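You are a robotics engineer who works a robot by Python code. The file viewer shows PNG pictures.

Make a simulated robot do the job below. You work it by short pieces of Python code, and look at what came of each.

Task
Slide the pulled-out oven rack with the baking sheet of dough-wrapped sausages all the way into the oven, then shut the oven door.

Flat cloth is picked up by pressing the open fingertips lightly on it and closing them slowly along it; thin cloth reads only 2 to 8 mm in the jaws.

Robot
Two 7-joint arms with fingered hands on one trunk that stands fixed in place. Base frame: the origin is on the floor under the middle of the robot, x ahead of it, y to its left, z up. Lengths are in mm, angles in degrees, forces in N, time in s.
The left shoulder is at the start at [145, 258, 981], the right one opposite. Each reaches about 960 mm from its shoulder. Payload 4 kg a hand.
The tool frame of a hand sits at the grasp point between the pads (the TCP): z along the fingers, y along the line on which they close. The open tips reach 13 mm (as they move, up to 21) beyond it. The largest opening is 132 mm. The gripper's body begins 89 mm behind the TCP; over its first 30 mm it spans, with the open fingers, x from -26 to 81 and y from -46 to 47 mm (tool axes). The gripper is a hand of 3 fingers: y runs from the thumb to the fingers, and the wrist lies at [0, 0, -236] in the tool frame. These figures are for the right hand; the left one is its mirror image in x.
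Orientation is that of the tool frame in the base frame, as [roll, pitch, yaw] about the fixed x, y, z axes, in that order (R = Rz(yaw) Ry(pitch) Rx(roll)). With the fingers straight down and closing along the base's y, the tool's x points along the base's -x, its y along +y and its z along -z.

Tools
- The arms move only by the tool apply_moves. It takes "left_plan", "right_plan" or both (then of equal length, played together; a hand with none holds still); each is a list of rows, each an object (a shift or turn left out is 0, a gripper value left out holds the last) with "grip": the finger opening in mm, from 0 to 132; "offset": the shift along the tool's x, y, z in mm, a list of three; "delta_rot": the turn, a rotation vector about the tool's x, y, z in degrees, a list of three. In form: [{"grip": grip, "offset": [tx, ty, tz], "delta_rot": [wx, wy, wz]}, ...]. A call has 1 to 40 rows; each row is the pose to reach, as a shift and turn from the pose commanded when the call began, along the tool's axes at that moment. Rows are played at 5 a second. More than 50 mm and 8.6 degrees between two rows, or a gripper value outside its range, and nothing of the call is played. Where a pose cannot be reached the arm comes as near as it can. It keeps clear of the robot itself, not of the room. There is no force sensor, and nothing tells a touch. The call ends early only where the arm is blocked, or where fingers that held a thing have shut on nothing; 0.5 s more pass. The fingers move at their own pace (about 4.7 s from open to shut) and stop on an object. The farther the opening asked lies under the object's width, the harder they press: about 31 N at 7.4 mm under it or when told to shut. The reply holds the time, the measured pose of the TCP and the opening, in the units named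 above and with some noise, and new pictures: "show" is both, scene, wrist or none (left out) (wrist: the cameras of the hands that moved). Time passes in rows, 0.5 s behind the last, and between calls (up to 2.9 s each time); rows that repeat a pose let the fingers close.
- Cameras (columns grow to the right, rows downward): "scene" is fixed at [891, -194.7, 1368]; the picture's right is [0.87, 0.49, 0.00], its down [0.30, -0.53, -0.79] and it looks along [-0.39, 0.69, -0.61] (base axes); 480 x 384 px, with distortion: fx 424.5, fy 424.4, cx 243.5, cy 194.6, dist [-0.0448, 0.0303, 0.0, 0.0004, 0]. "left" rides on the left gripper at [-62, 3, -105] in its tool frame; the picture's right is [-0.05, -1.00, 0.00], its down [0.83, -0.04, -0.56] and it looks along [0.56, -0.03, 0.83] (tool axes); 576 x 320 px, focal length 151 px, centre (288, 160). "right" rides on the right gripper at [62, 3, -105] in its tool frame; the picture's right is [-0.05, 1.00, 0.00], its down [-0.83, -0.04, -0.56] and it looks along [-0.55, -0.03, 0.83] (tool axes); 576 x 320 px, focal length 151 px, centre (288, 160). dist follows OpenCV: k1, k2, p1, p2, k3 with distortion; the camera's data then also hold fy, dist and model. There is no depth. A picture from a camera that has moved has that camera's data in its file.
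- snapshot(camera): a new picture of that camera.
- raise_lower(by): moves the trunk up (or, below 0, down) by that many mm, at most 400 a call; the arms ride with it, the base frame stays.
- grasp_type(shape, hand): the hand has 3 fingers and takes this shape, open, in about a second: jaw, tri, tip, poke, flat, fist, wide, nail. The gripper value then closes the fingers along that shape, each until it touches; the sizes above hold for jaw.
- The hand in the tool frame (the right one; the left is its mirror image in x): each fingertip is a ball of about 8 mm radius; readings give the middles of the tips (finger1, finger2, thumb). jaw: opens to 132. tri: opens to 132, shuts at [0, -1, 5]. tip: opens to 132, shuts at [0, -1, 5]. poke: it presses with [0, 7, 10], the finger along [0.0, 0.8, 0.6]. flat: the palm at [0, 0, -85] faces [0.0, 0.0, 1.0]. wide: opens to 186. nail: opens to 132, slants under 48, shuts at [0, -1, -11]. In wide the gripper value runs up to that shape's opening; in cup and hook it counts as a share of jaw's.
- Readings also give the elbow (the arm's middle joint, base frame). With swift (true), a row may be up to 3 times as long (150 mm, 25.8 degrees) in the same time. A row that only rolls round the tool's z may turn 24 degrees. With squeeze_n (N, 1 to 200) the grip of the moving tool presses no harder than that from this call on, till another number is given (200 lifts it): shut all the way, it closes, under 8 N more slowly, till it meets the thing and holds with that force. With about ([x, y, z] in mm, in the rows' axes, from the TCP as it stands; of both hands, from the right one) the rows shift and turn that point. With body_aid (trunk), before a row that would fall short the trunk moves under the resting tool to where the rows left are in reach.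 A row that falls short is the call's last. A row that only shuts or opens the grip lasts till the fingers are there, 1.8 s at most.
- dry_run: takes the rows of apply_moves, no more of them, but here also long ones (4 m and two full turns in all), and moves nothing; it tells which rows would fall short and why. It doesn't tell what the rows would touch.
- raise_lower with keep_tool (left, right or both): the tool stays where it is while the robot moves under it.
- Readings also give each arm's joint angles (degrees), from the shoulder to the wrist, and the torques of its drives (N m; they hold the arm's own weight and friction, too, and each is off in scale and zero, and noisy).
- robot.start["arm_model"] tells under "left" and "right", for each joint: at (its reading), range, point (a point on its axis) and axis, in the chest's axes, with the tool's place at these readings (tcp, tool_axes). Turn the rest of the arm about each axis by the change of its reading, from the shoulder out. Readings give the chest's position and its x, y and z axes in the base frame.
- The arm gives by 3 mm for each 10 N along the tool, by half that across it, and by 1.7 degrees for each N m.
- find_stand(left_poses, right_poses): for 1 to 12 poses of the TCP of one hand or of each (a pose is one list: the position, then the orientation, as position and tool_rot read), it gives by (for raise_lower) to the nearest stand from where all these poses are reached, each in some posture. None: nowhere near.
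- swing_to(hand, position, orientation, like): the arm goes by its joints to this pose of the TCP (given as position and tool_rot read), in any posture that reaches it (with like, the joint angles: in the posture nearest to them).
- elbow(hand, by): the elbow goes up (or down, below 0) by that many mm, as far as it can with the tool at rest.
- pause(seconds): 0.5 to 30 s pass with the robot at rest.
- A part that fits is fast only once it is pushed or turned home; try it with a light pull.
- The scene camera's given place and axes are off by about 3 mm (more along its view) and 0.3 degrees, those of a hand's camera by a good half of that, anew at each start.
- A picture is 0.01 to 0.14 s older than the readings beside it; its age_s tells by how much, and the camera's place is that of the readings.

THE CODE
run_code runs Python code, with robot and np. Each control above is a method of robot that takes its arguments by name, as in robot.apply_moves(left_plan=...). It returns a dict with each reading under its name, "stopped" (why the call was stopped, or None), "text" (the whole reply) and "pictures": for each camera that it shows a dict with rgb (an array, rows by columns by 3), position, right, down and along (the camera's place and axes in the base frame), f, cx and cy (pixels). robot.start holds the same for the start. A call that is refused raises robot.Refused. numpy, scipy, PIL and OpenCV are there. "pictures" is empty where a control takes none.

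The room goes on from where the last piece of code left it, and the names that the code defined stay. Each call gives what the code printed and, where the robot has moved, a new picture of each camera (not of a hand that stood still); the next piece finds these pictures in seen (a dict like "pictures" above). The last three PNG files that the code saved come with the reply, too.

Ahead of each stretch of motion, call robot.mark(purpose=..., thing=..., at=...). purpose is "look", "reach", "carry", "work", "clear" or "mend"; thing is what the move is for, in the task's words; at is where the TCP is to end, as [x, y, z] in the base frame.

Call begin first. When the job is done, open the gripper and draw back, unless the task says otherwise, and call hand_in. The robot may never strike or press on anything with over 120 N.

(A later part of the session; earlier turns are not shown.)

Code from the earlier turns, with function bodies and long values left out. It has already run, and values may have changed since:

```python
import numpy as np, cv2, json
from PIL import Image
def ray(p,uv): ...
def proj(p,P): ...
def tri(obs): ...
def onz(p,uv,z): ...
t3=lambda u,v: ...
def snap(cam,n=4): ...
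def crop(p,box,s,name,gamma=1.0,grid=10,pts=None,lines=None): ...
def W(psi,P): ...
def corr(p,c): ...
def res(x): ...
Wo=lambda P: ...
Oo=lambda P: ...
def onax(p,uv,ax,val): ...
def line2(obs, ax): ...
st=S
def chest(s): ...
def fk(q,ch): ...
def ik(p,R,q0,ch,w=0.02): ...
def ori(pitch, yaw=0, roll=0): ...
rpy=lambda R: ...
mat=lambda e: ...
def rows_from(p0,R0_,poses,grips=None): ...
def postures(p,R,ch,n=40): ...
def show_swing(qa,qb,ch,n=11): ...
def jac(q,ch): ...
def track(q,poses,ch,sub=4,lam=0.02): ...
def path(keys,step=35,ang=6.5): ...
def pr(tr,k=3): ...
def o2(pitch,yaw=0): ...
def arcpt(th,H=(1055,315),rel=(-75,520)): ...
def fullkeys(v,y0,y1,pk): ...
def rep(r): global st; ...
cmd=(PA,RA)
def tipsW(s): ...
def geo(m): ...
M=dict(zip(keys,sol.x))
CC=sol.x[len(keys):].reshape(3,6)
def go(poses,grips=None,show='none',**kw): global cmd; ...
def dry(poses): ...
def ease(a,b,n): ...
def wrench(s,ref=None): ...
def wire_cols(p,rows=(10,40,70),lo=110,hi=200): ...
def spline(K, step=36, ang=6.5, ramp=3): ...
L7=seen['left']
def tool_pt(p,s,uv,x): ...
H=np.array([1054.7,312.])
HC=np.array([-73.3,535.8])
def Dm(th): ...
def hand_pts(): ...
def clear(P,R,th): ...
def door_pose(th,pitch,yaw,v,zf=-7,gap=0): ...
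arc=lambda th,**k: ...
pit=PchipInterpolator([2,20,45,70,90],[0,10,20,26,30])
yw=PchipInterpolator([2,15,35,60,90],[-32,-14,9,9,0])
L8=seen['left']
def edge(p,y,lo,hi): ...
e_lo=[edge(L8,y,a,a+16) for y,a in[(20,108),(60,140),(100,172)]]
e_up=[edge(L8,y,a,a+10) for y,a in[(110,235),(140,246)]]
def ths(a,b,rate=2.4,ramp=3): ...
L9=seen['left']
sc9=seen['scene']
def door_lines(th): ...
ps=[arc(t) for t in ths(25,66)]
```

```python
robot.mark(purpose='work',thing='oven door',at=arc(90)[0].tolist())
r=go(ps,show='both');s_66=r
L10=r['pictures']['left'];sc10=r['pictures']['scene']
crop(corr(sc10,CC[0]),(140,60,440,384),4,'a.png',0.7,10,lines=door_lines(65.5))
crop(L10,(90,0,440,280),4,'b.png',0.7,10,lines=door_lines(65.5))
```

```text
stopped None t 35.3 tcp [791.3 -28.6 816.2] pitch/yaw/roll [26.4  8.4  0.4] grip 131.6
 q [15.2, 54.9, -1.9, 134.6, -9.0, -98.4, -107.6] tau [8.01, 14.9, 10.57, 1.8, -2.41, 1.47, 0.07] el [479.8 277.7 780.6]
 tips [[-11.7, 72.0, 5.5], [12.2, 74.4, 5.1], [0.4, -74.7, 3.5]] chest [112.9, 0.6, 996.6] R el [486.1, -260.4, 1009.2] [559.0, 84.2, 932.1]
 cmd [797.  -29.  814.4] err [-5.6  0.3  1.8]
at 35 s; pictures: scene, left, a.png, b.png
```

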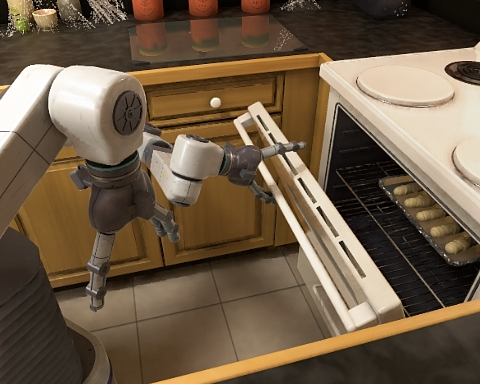

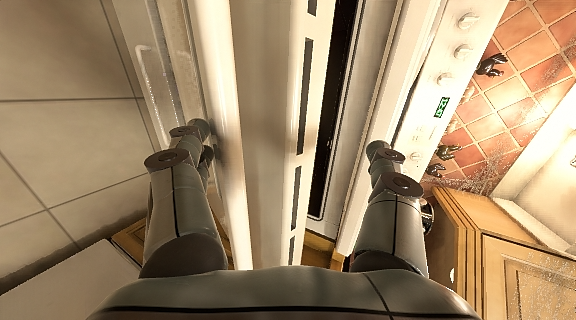

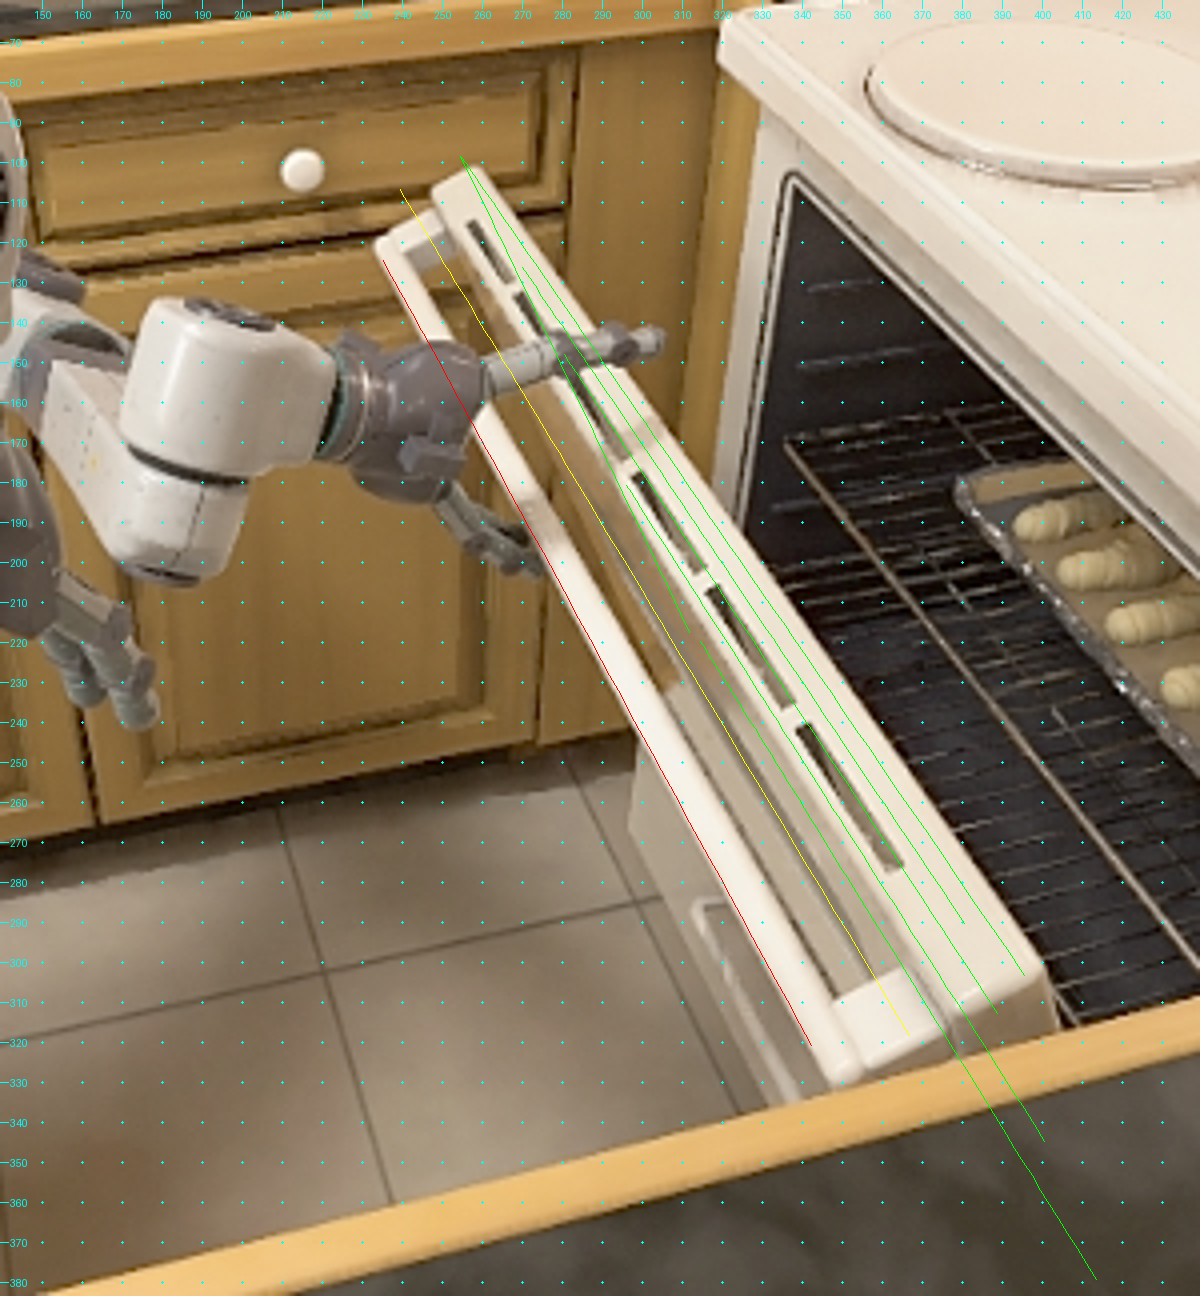

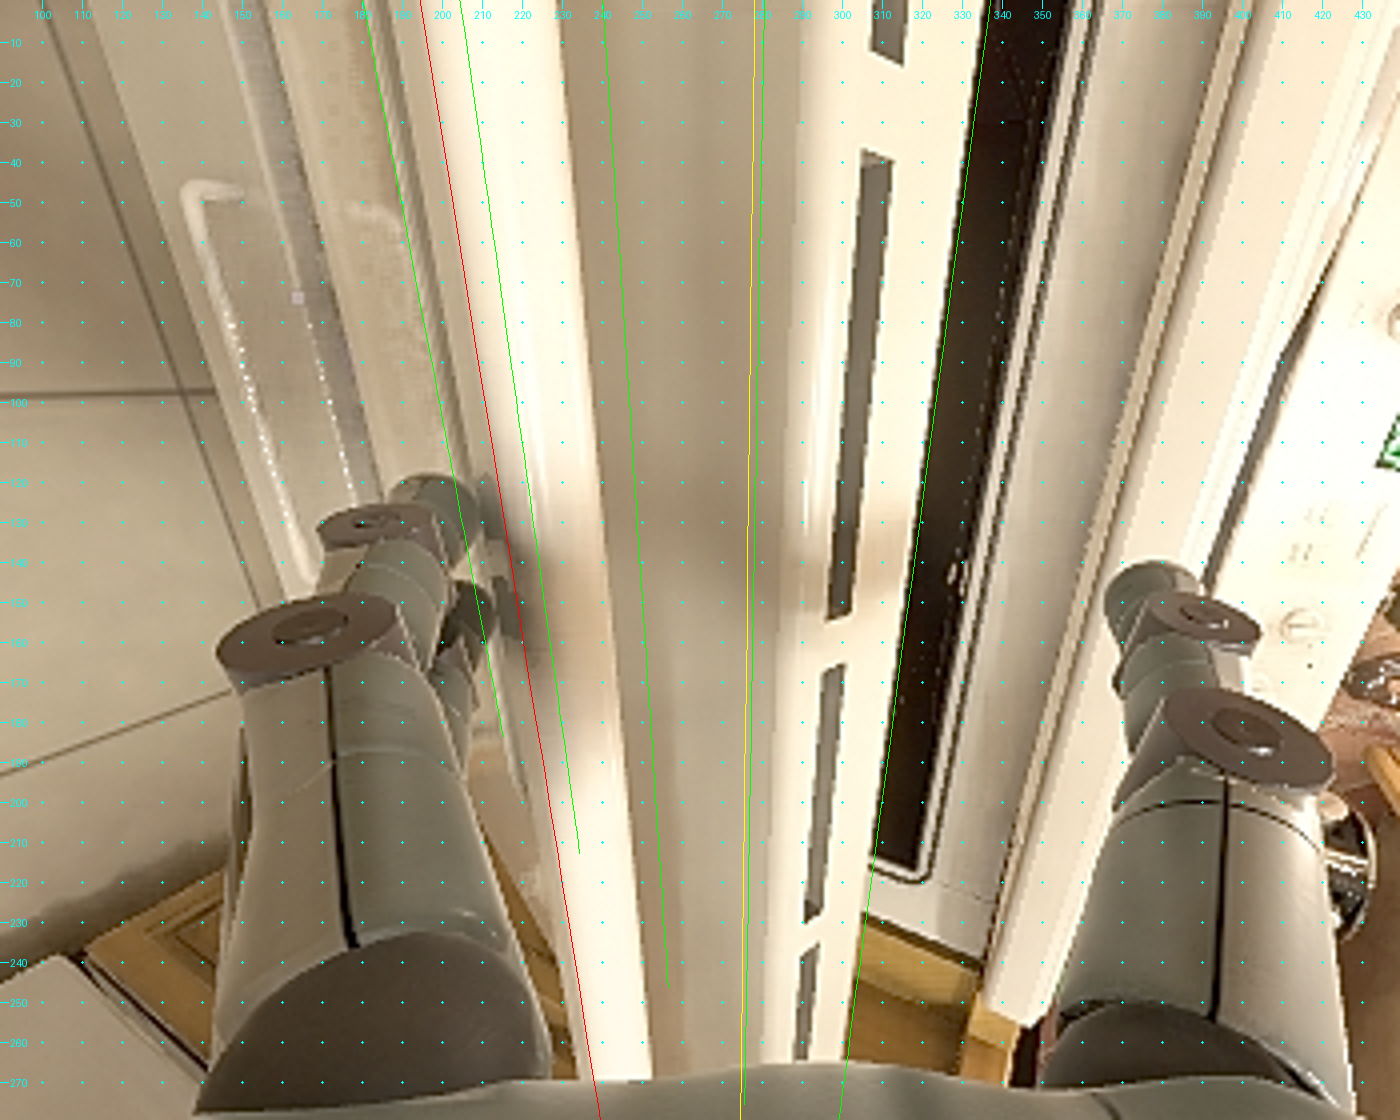

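```python
crop(corr(sc10,CC[0]),(225,90,325,220),10,'a.png',1.6,10,pts=tipsW(st))
crop(corr(sc10,CC[0]),(290,230,410,345),10,'b.png',1.6,10)
crop(L10,(150,0,350,270),5,'c.png',1.8,10,pts=tipsW(st))
print(Oo(tipsW(st)))
```

```text
[[762.6 -15.8 750.2]
 [764.2 -39.5 746.5]
 [827.8 -29.  881.5]]
at 35 s; pictures: a.png, b.png, c.png
```

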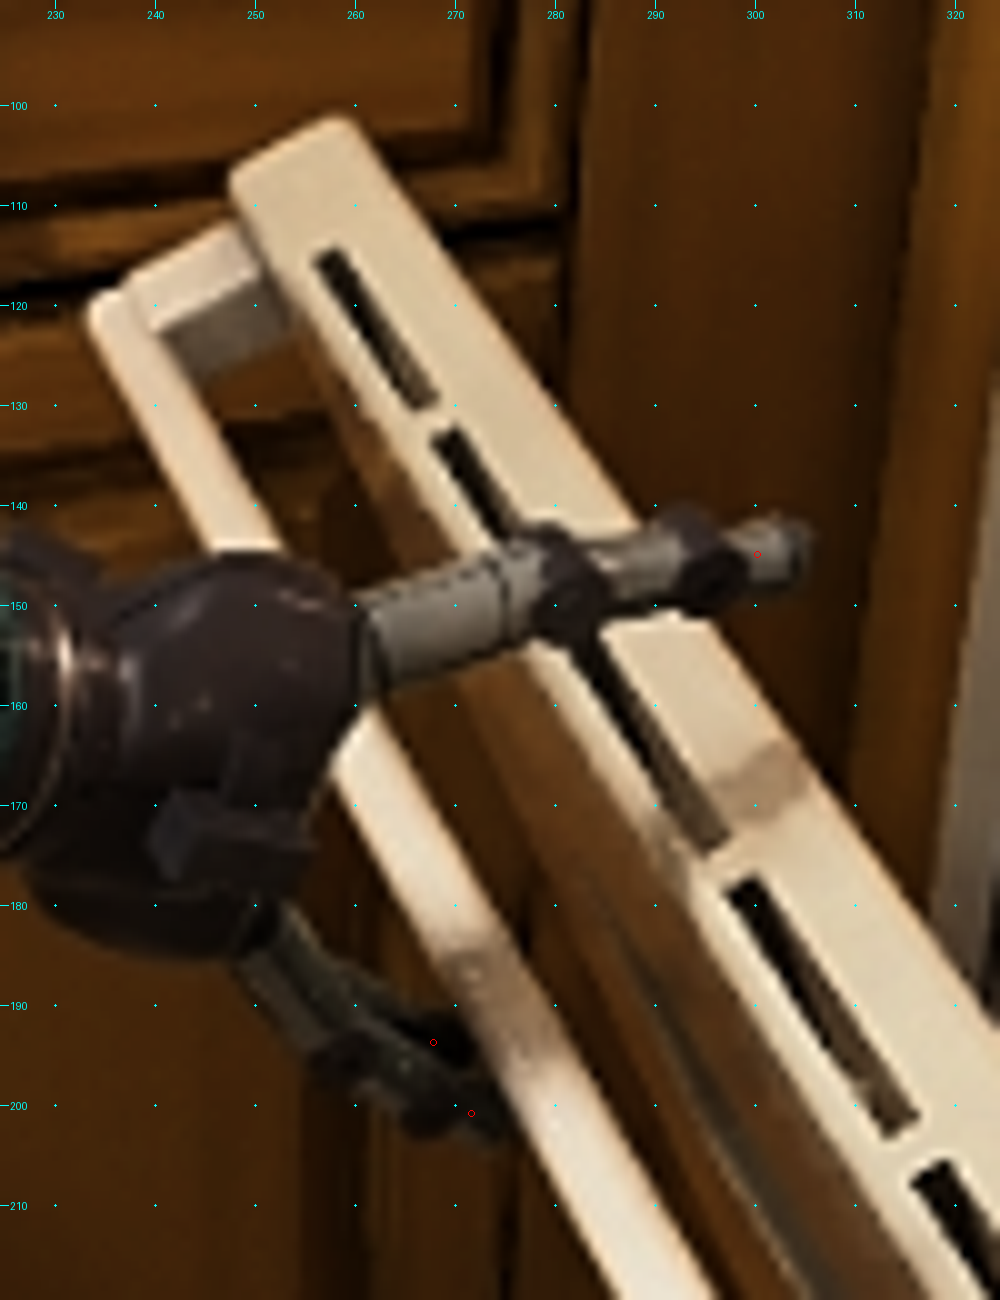

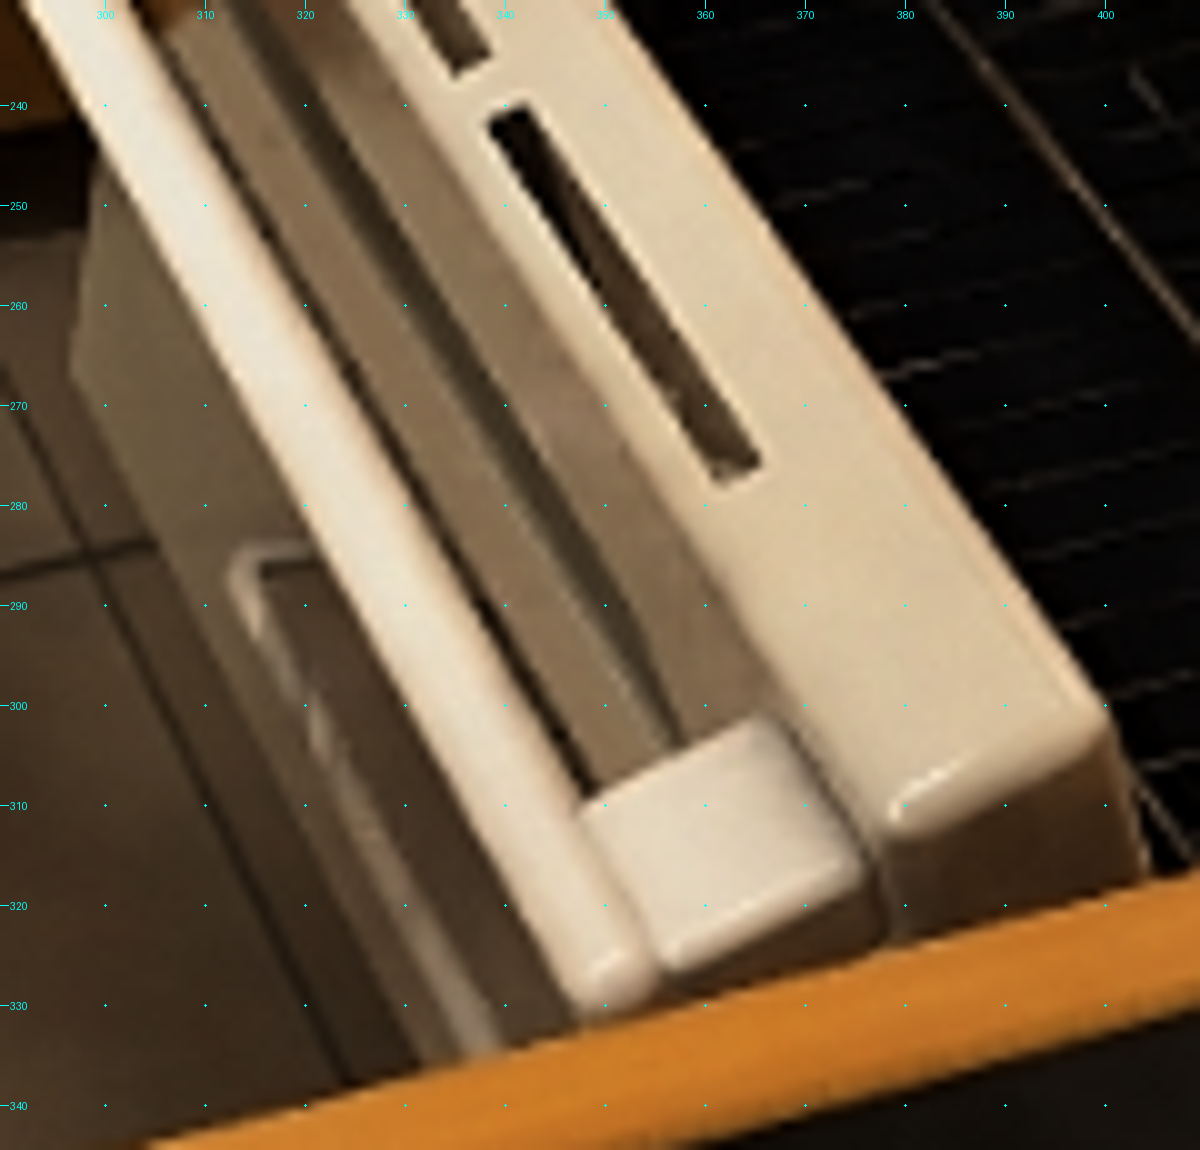

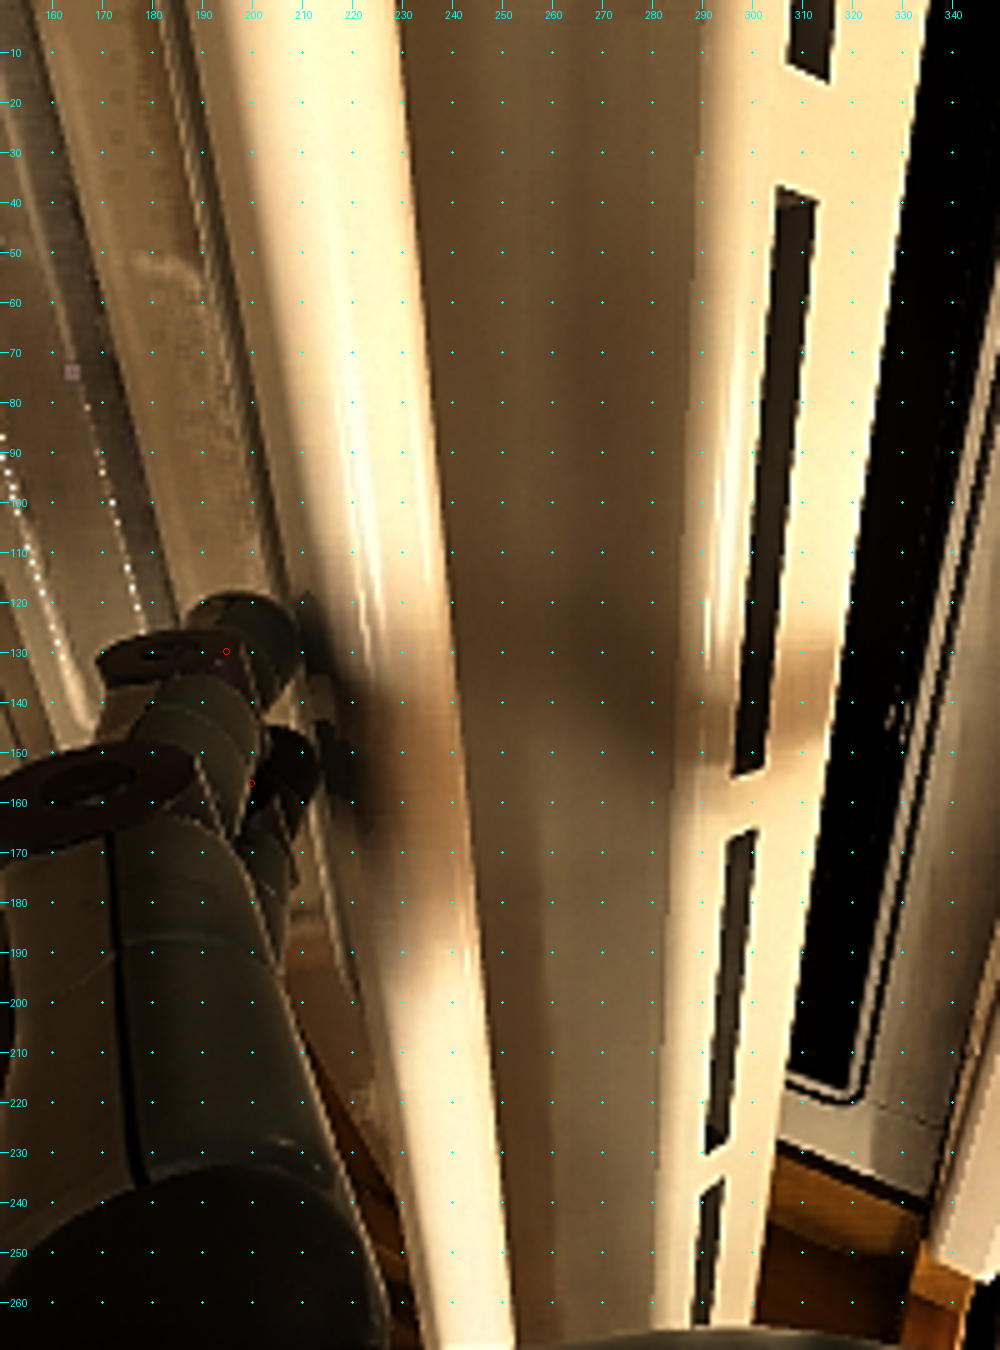

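```python
s_=corr(sc10,CC[0])
for c in(np.zeros(6),CC[1]):
    a=corr(L10,c)
    hc,_=line2([(s_,(249.5,144)),(s_,(291.5,219)),(s_,(335.5,300)),(a,(210,0)),(a,(244.5,265))],1)
    tp,_=line2([(s_,(288.5,142)),(s_,(366,250)),(a,(335,0)),(a,(300,262))],1)
    sl,_=line2([(s_,(261,120)),(s_,(352,258)),(a,(309,40)),(a,(300,152)),(a,(290,262))],1)
    ang=lambda X,rel:90-np.degrees(np.arctan2(*(-(X-H)[0],(X-H)[1]))-np.arctan2(-rel[0],rel[1]))
    th=ang(tp,(12.3,563))
    print('handle',hc,np.linalg.norm(hc-H),np.linalg.norm(HC),ang(hc,HC),'top',tp,np.linalg.norm(tp-H),th,'slot',(sl-H)@Dm(th))
    print('in door frame: handle',(hc-H)@Dm(th),'tips',(Oo(tipsW(st))[:,[0,2]]-H)@Dm(th))
for th in(66,75,85,90):
    P,R=arc(th);print(th,(Oo(P+R@np.array([0,74.5,5.4]))[[0,2]]-H)@Dm(th))
```

```text
handle [772.6 773.3] 540.725203647111 540.7906526559052 66.34003842259774 top [846.2 823.9] 552.7828379394955 66.58742930471803 slot [-16.2 556.5]
in door frame: handle [-75.6 535.4] tips [[-94.  518.2]
 [-93.9 514.1]
 [ 18.1 612.8]]
handle [777.7 762.4] 528.7791512376486 540.7906526559052 66.19911665314471 top [848.1 821.1] 549.3973369563297 66.6557792959304 slot [-16.3 551.9]
in door frame: handle [-75.8 523.3] tips [[-94.6 518.1]
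 [-94.5 514. ]
 [ 17.3 612.8]]
66 [-84. 511.]
75 [-81.3 509.7]
85 [-78.2 508.8]
90 [-76.6 508.5]
at 35 s; pictures: none, as the robot has not moved
```

```python
TIP=np.array([0,74.5,5.4])
t0=Oo(cmd[0]+cmd[1]@TIP);d0=(t0[[0,2]]-H)@Dm(67.1);print(t0,d0)
def arc2(th,extra=0):
    s=(th-67.1)/(90-67.1)
    R=o2(np.interp(s,[0,1],[float(pit(66)),35]),np.interp(s,[0,.7],[float(yw(66)),0]))
    w=H+Dm(th)@np.array([d0[0],np.interp(s,[0,.5],[d0[1],528])])
    return Wo([w[0]+extra,t0[1],w[1]])-R@TIP,R
ps=[arc2(t) for t in ths(67.1,89.7,rate=1.8,ramp=4)]
pr(track(st['left_joint angles'],ps,chest(st)),4);print(clear(*ps[-1],90))
robot.mark(purpose='work',thing='oven door',at=ps[-1][0].tolist())
if dry(ps): r=go(ps,show='both');s_89=r;print(Oo(tipsW(st)))
```

```text
[770.2 -28.2 744.7] [-93.8 509.3]
0 [  16.   55.   -2.  132.  -10.  -96. -107.] 0 el [481. 275. 784.] wr [588. -63. 916.] tcp [800. -29. 817.]
4 [  21.   57.    2.  129.   -0.  -93. -112.] 0 el [499. 267. 795.] wr [629. -52. 954.] tcp [838. -29. 845.]
8 [  30.   60.    3.  120.   12.  -88. -118.] 0 el [527. 254. 819.] wr [ 694.  -37. 1000.] tcp [897. -28. 880.]
12 [  45.   63.   -4.  107.   20.  -83. -124.] 0 el [556. 233. 846.] wr [ 765.  -28. 1028.] tcp [963. -28. 898.]
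16 [  54.   62.  -11.   99.   22.  -81. -128.] 0 el [571. 213. 855.] wr [ 802.  -28. 1039.] tcp [996. -28. 904.]
{'door': np.float64(50.5), 'fing': np.float64(5.0), 'other': np.float64(93.5), 'top': np.float64(37.7)}
every row is in reach
stopped None t 39.2 tcp [996.  -28.4 903.9] pitch/yaw/roll [35. -0.  0.] grip 131.9
 q [53.7, 63.0, -9.9, 100.5, 23.0, -82.2, -127.1] tau [12.49, 15.25, 9.04, 1.66, -1.21, 0.62, -0.17] el [572.4 217.6 858.3]
 tips [[-12.0, 74.3, 5.3], [11.6, 74.7, 5.4], [0.4, -74.7, 3.5]] chest [115.1, 2.5, 994.7] R el [486.7, -259.6, 1008.2] [559.1, 84.4, 932.1]
 cmd [996.3 -28.2 903.7] err [-0.4 -0.2  0.2]
[[ 957.7  -16.4  840. ]
 [ 957.5  -40.   839.6]
 [1041.7  -28.8  963.1]]
at 39 s; pictures: scene, left
```

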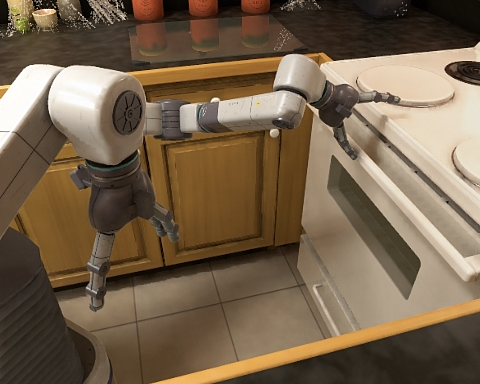

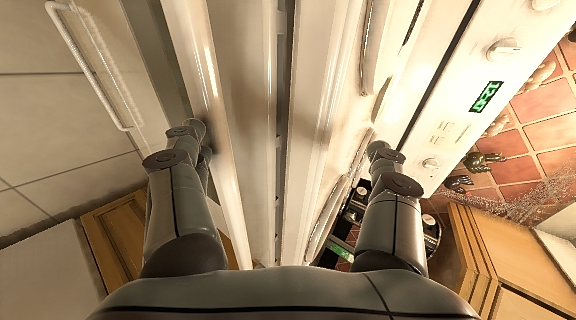

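```python
sc11=seen['scene'];L11=seen['left']
tg=(cmd[0]+Wo([9,0,0]),cmd[1])
robot.mark(purpose='work',thing='oven door',at=tg[0].tolist())
r=go(ease(cmd,tg,3),show='both');print(wrench(r,s_89),Oo(tipsW(st)));s_p=r
sc12=r['pictures']['scene'];L12=r['pictures']['left']
crop(sc11,(280,50,480,340),4,'a.png',1.2,10)
crop(sc12,(280,50,480,340),4,'b.png',1.2,10)
Image.fromarray(np.hstack([L11['rgb'][:270,130:350],L12['rgb'][:270,130:350]])).resize((1760,1080),Image.BICUBIC).save('c.png')
```

```text
stopped None t 40.3 tcp [1002.8  -29.4  904.4] pitch/yaw/roll [36.  -0.   0.1] grip 132.0
 q [56.2, 62.5, -11.4, 98.5, 23.7, -82.4, -128.4] tau [12.83, 14.93, 8.87, 0.48, -1.64, 1.72, -0.09] el [575.7 212.3 859.8]
 tips [[-12.0, 78.0, 4.4], [12.6, 77.7, 3.0], [0.4, -74.7, 3.5]] chest [113.3, 1.8, 996.4] R el [486.8, -258.8, 1009.9] [558.8, 84.2, 932.2]
 cmd [1005.3  -28.2  903.7] err [-2.5 -1.3  0.7]
[ 8.5 -2.4 -0.3] [[ 960.6  -17.2  838.7]
 [ 959.6  -41.8  839.8]
 [1049.6  -30.   962.8]]
at 40 s; pictures: scene, left, a.png, b.png, c.png
```

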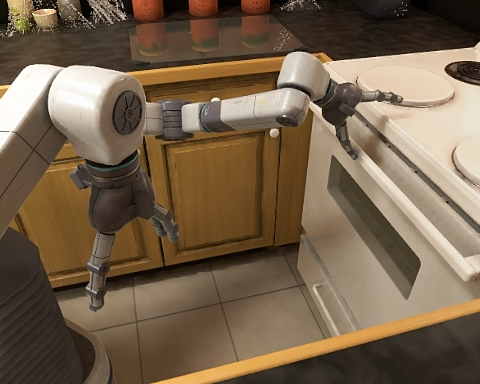

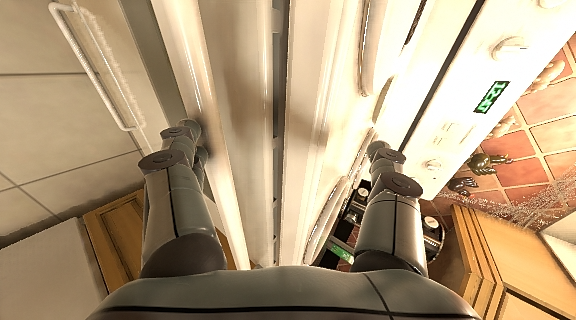

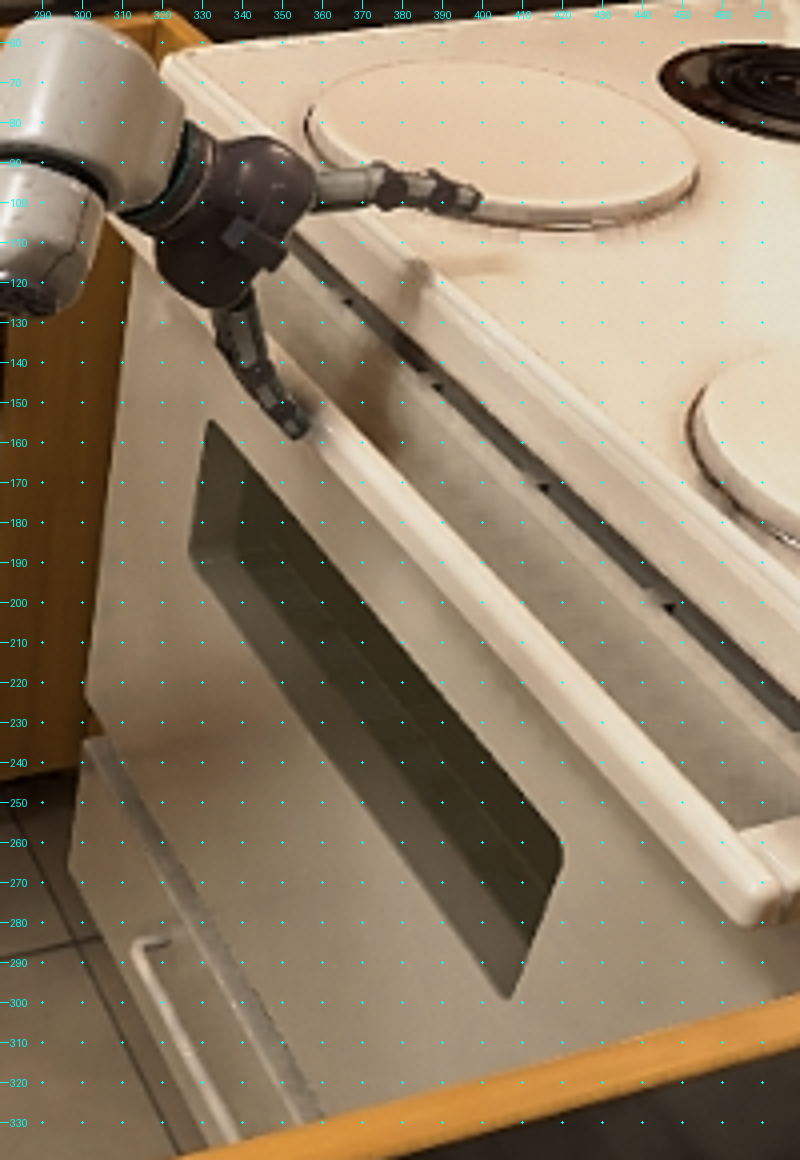

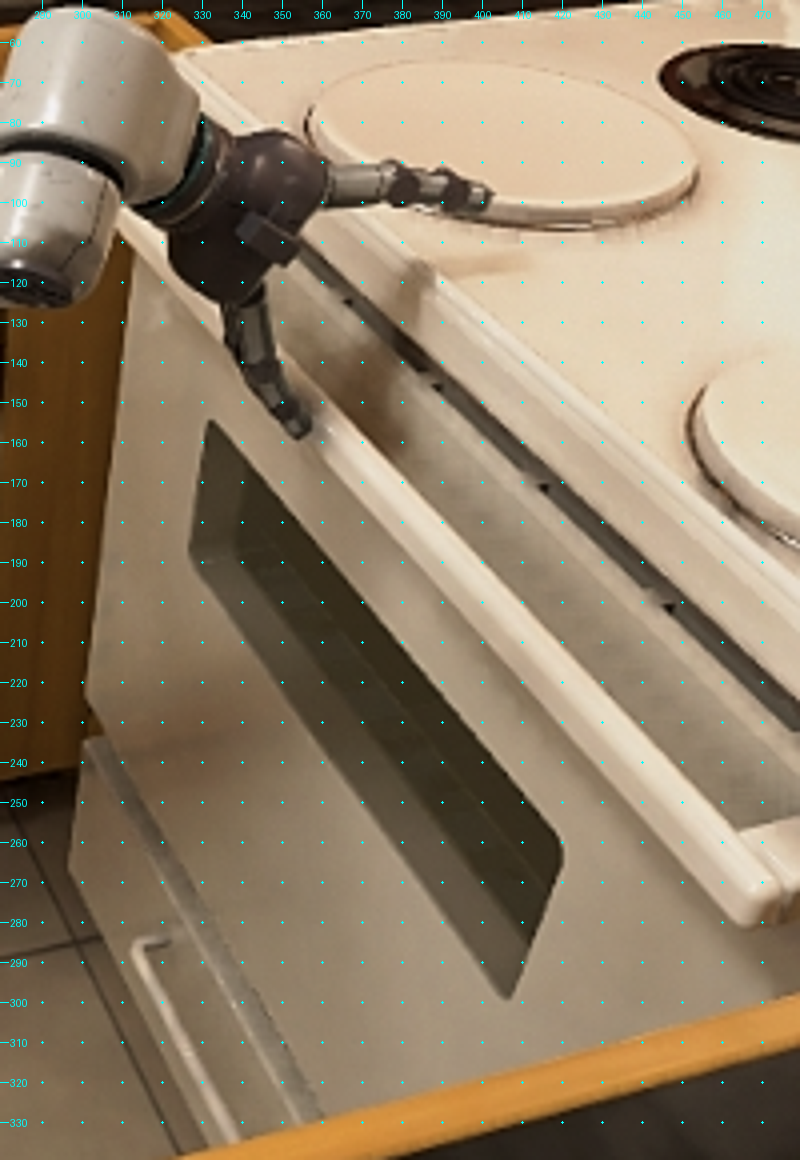

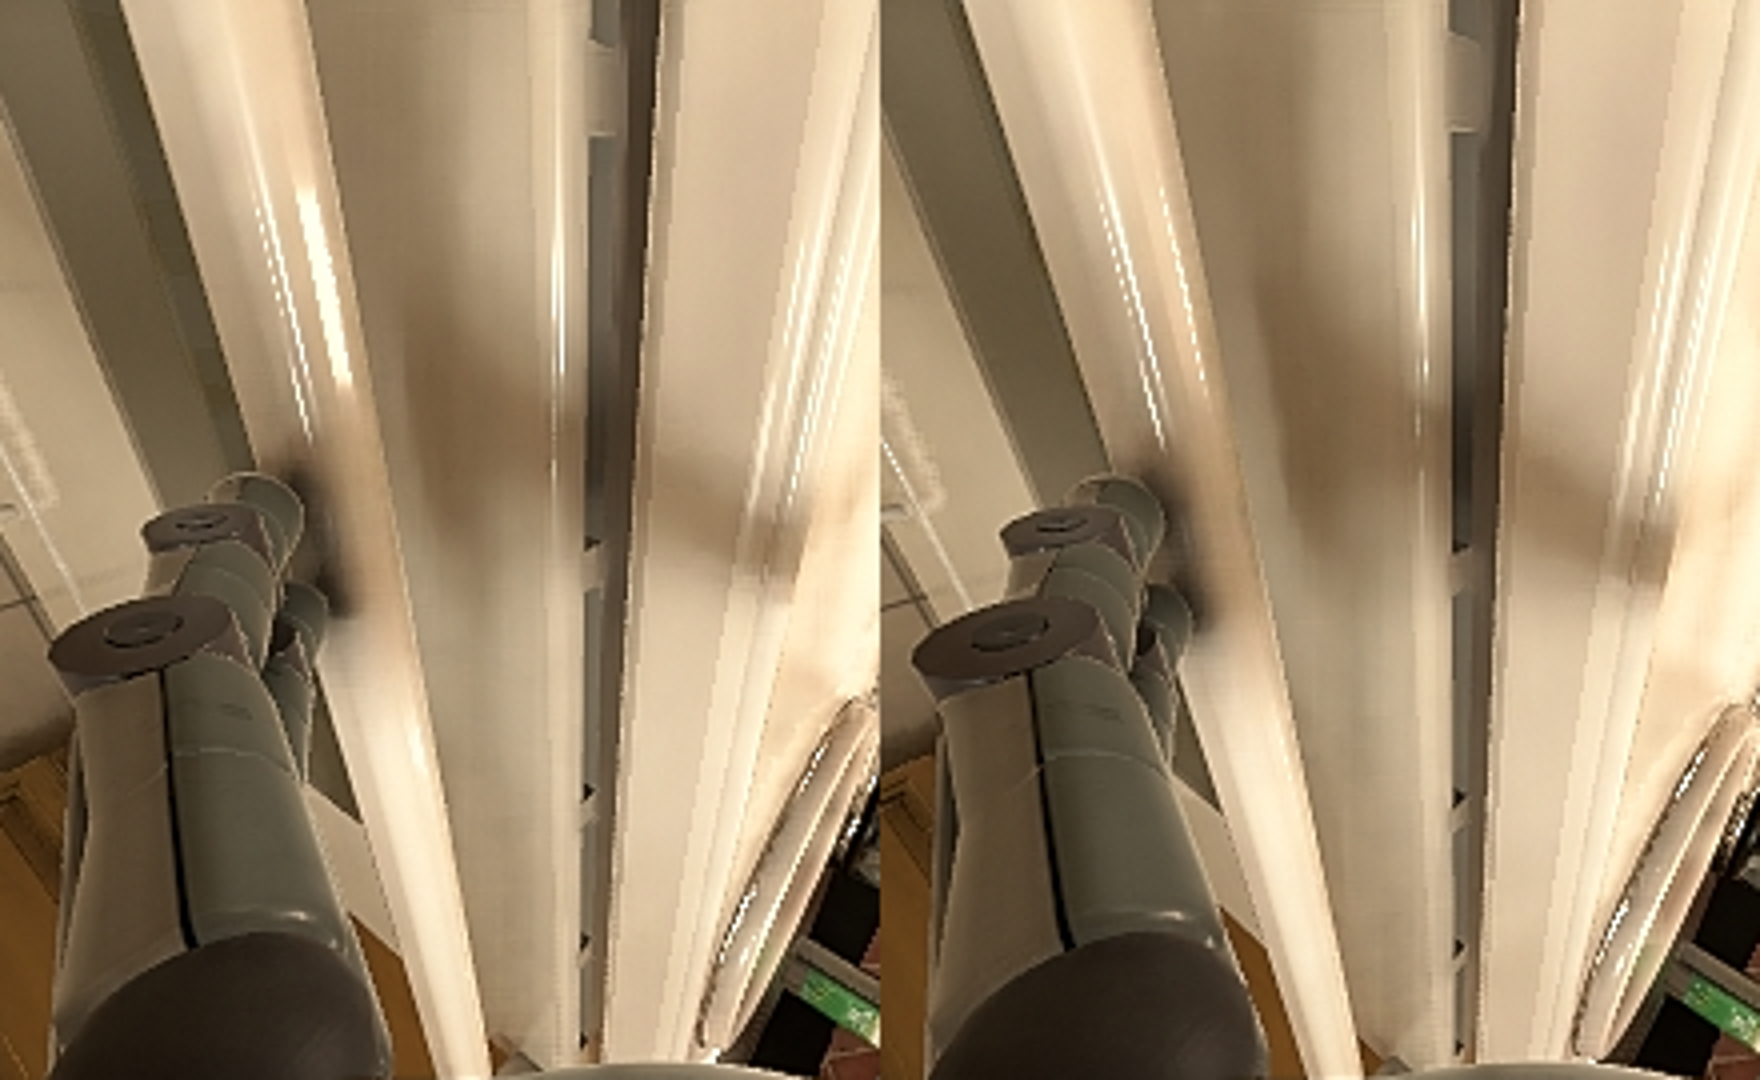

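```python
tg=(cmd[0]+Wo([-150,-15,10]),cmd[1]);ps=ease(cmd,tg,9)
tr=track(st['left_joint angles'],ps,chest(st));pr(tr,4)
robot.mark(purpose='clear',thing='oven door',at=tg[0].tolist())
if max(t[2][1] for t in tr)<315 and dry(ps): r=go(ps,show='scene')
sc13=robot.snapshot(camera='scene')['pictures']['scene']
g=lambda p:cv2.cvtColor(p['rgb'][215:305,385:480],cv2.COLOR_RGB2GRAY).astype(np.float32)
print('door shift px',cv2.phaseCorrelate(g(sc12),g(sc13)))
crop(sc13,(0,0,480,384),3,'a.png',0.9,0)
```

```text
0 [  55.   62.  -12.   98.   22.  -81. -128.] 0 el [573. 212. 857.] wr [ 807.  -29. 1039.] tcp [1001.  -29.  904.]
4 [  42.   64.   -2.  115.   22.  -90. -121.] 0 el [553. 242. 847.] wr [ 723.  -37. 1045.] tcp [917. -37. 910.]
8 [  36.   62.    3.  127.   21.  -98. -118.] 0 el [542. 249. 835.] wr [ 661.  -43. 1049.] tcp [855. -43. 914.]
every row is in reach
stopped None t 42.4 tcp [856.  -42.3 913.9] pitch/yaw/roll [34.8 -0.   0.1] grip 131.9
 q [35.9, 61.7, 3.9, 127.5, 20.6, -99.2, -119.0] tau [9.37, 14.35, 8.55, 1.4, -0.87, 0.42, -0.11] el [540.2 246.6 832.5]
 tips [[-11.7, 74.6, 5.4], [11.8, 74.1, 4.9], [0.4, -74.7, 3.5]] chest [114.5, 2.8, 995.9] R el [486.8, -258.8, 1009.9] [559.3, 84.5, 932.1]
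 cmd [855.3 -43.2 913.7] err [0.7 0.9 0.2]
door shift px ((-0.000646866748375885, -0.005500097518989833), 0.9984239163222136)
at 42 s; pictures: scene, left, a.png
```

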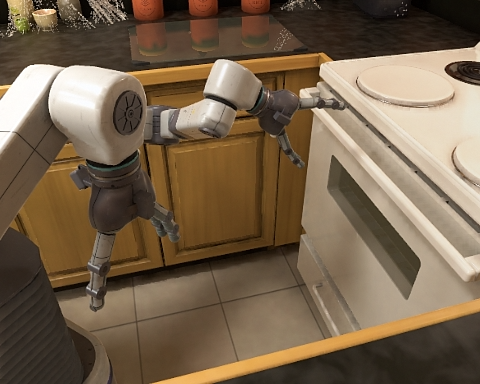

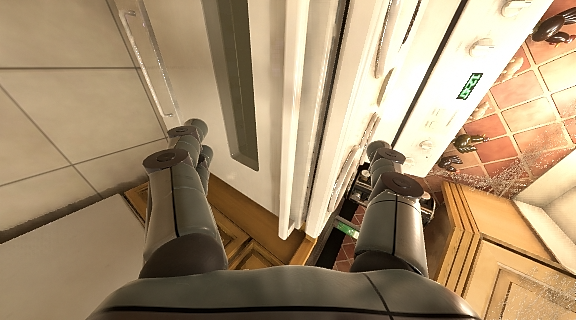

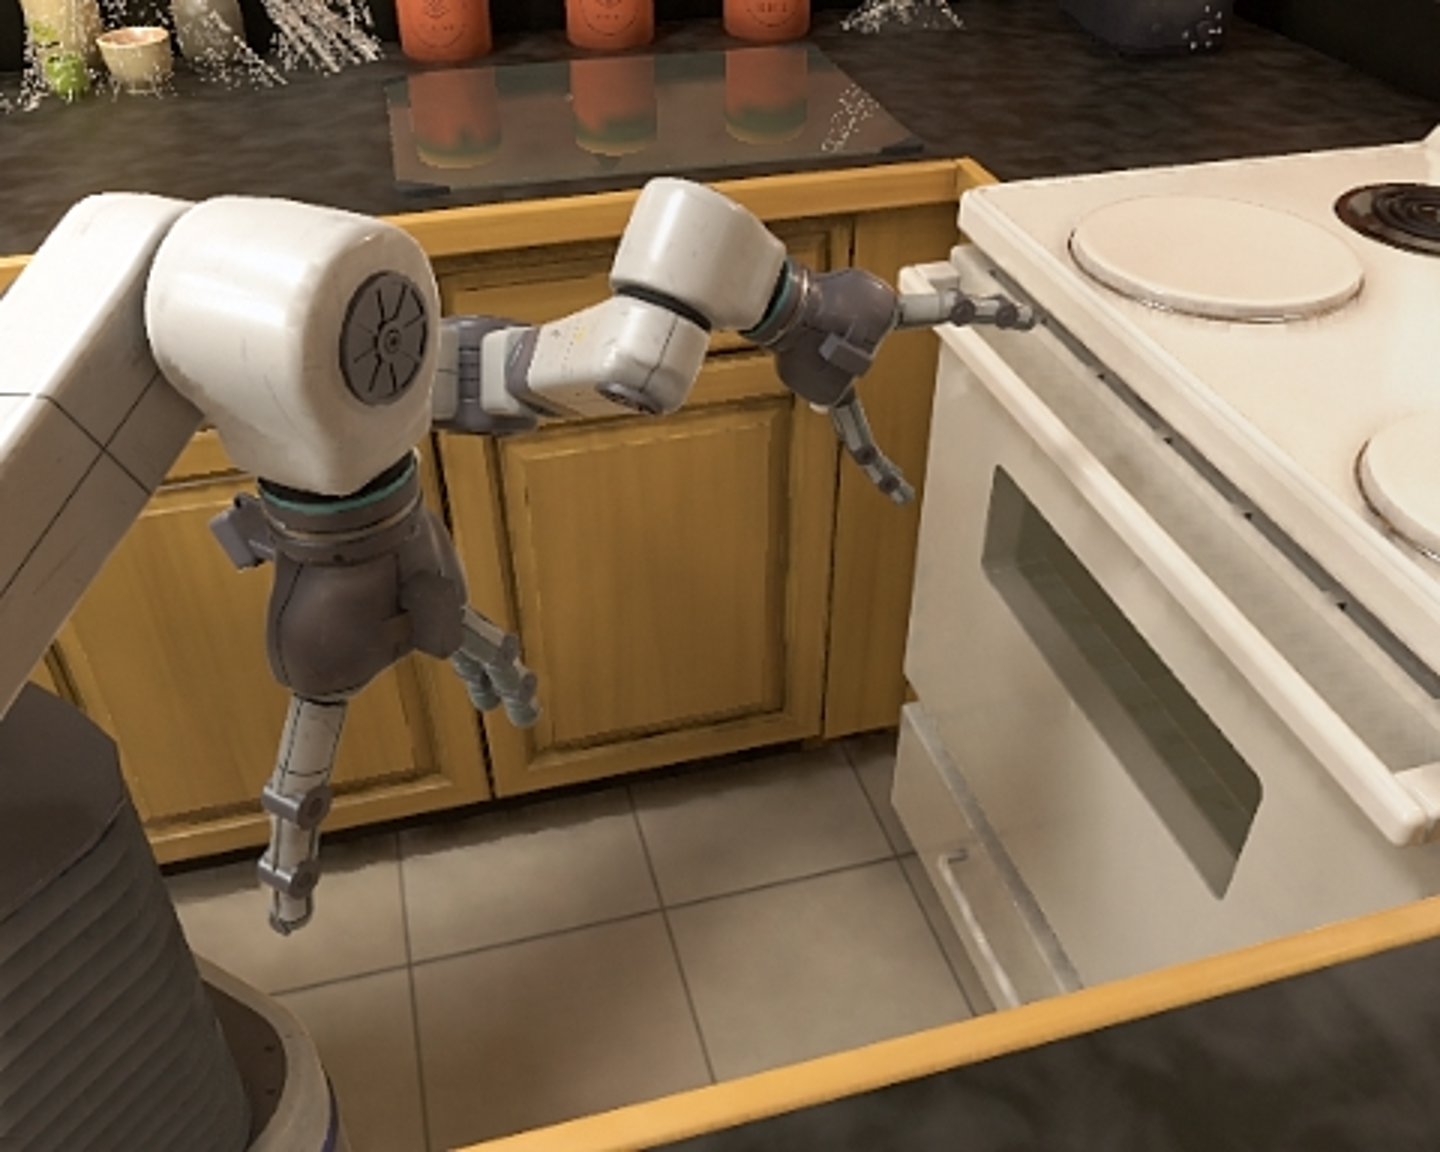

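Request:
hand_in()

```text
Handed in.
```

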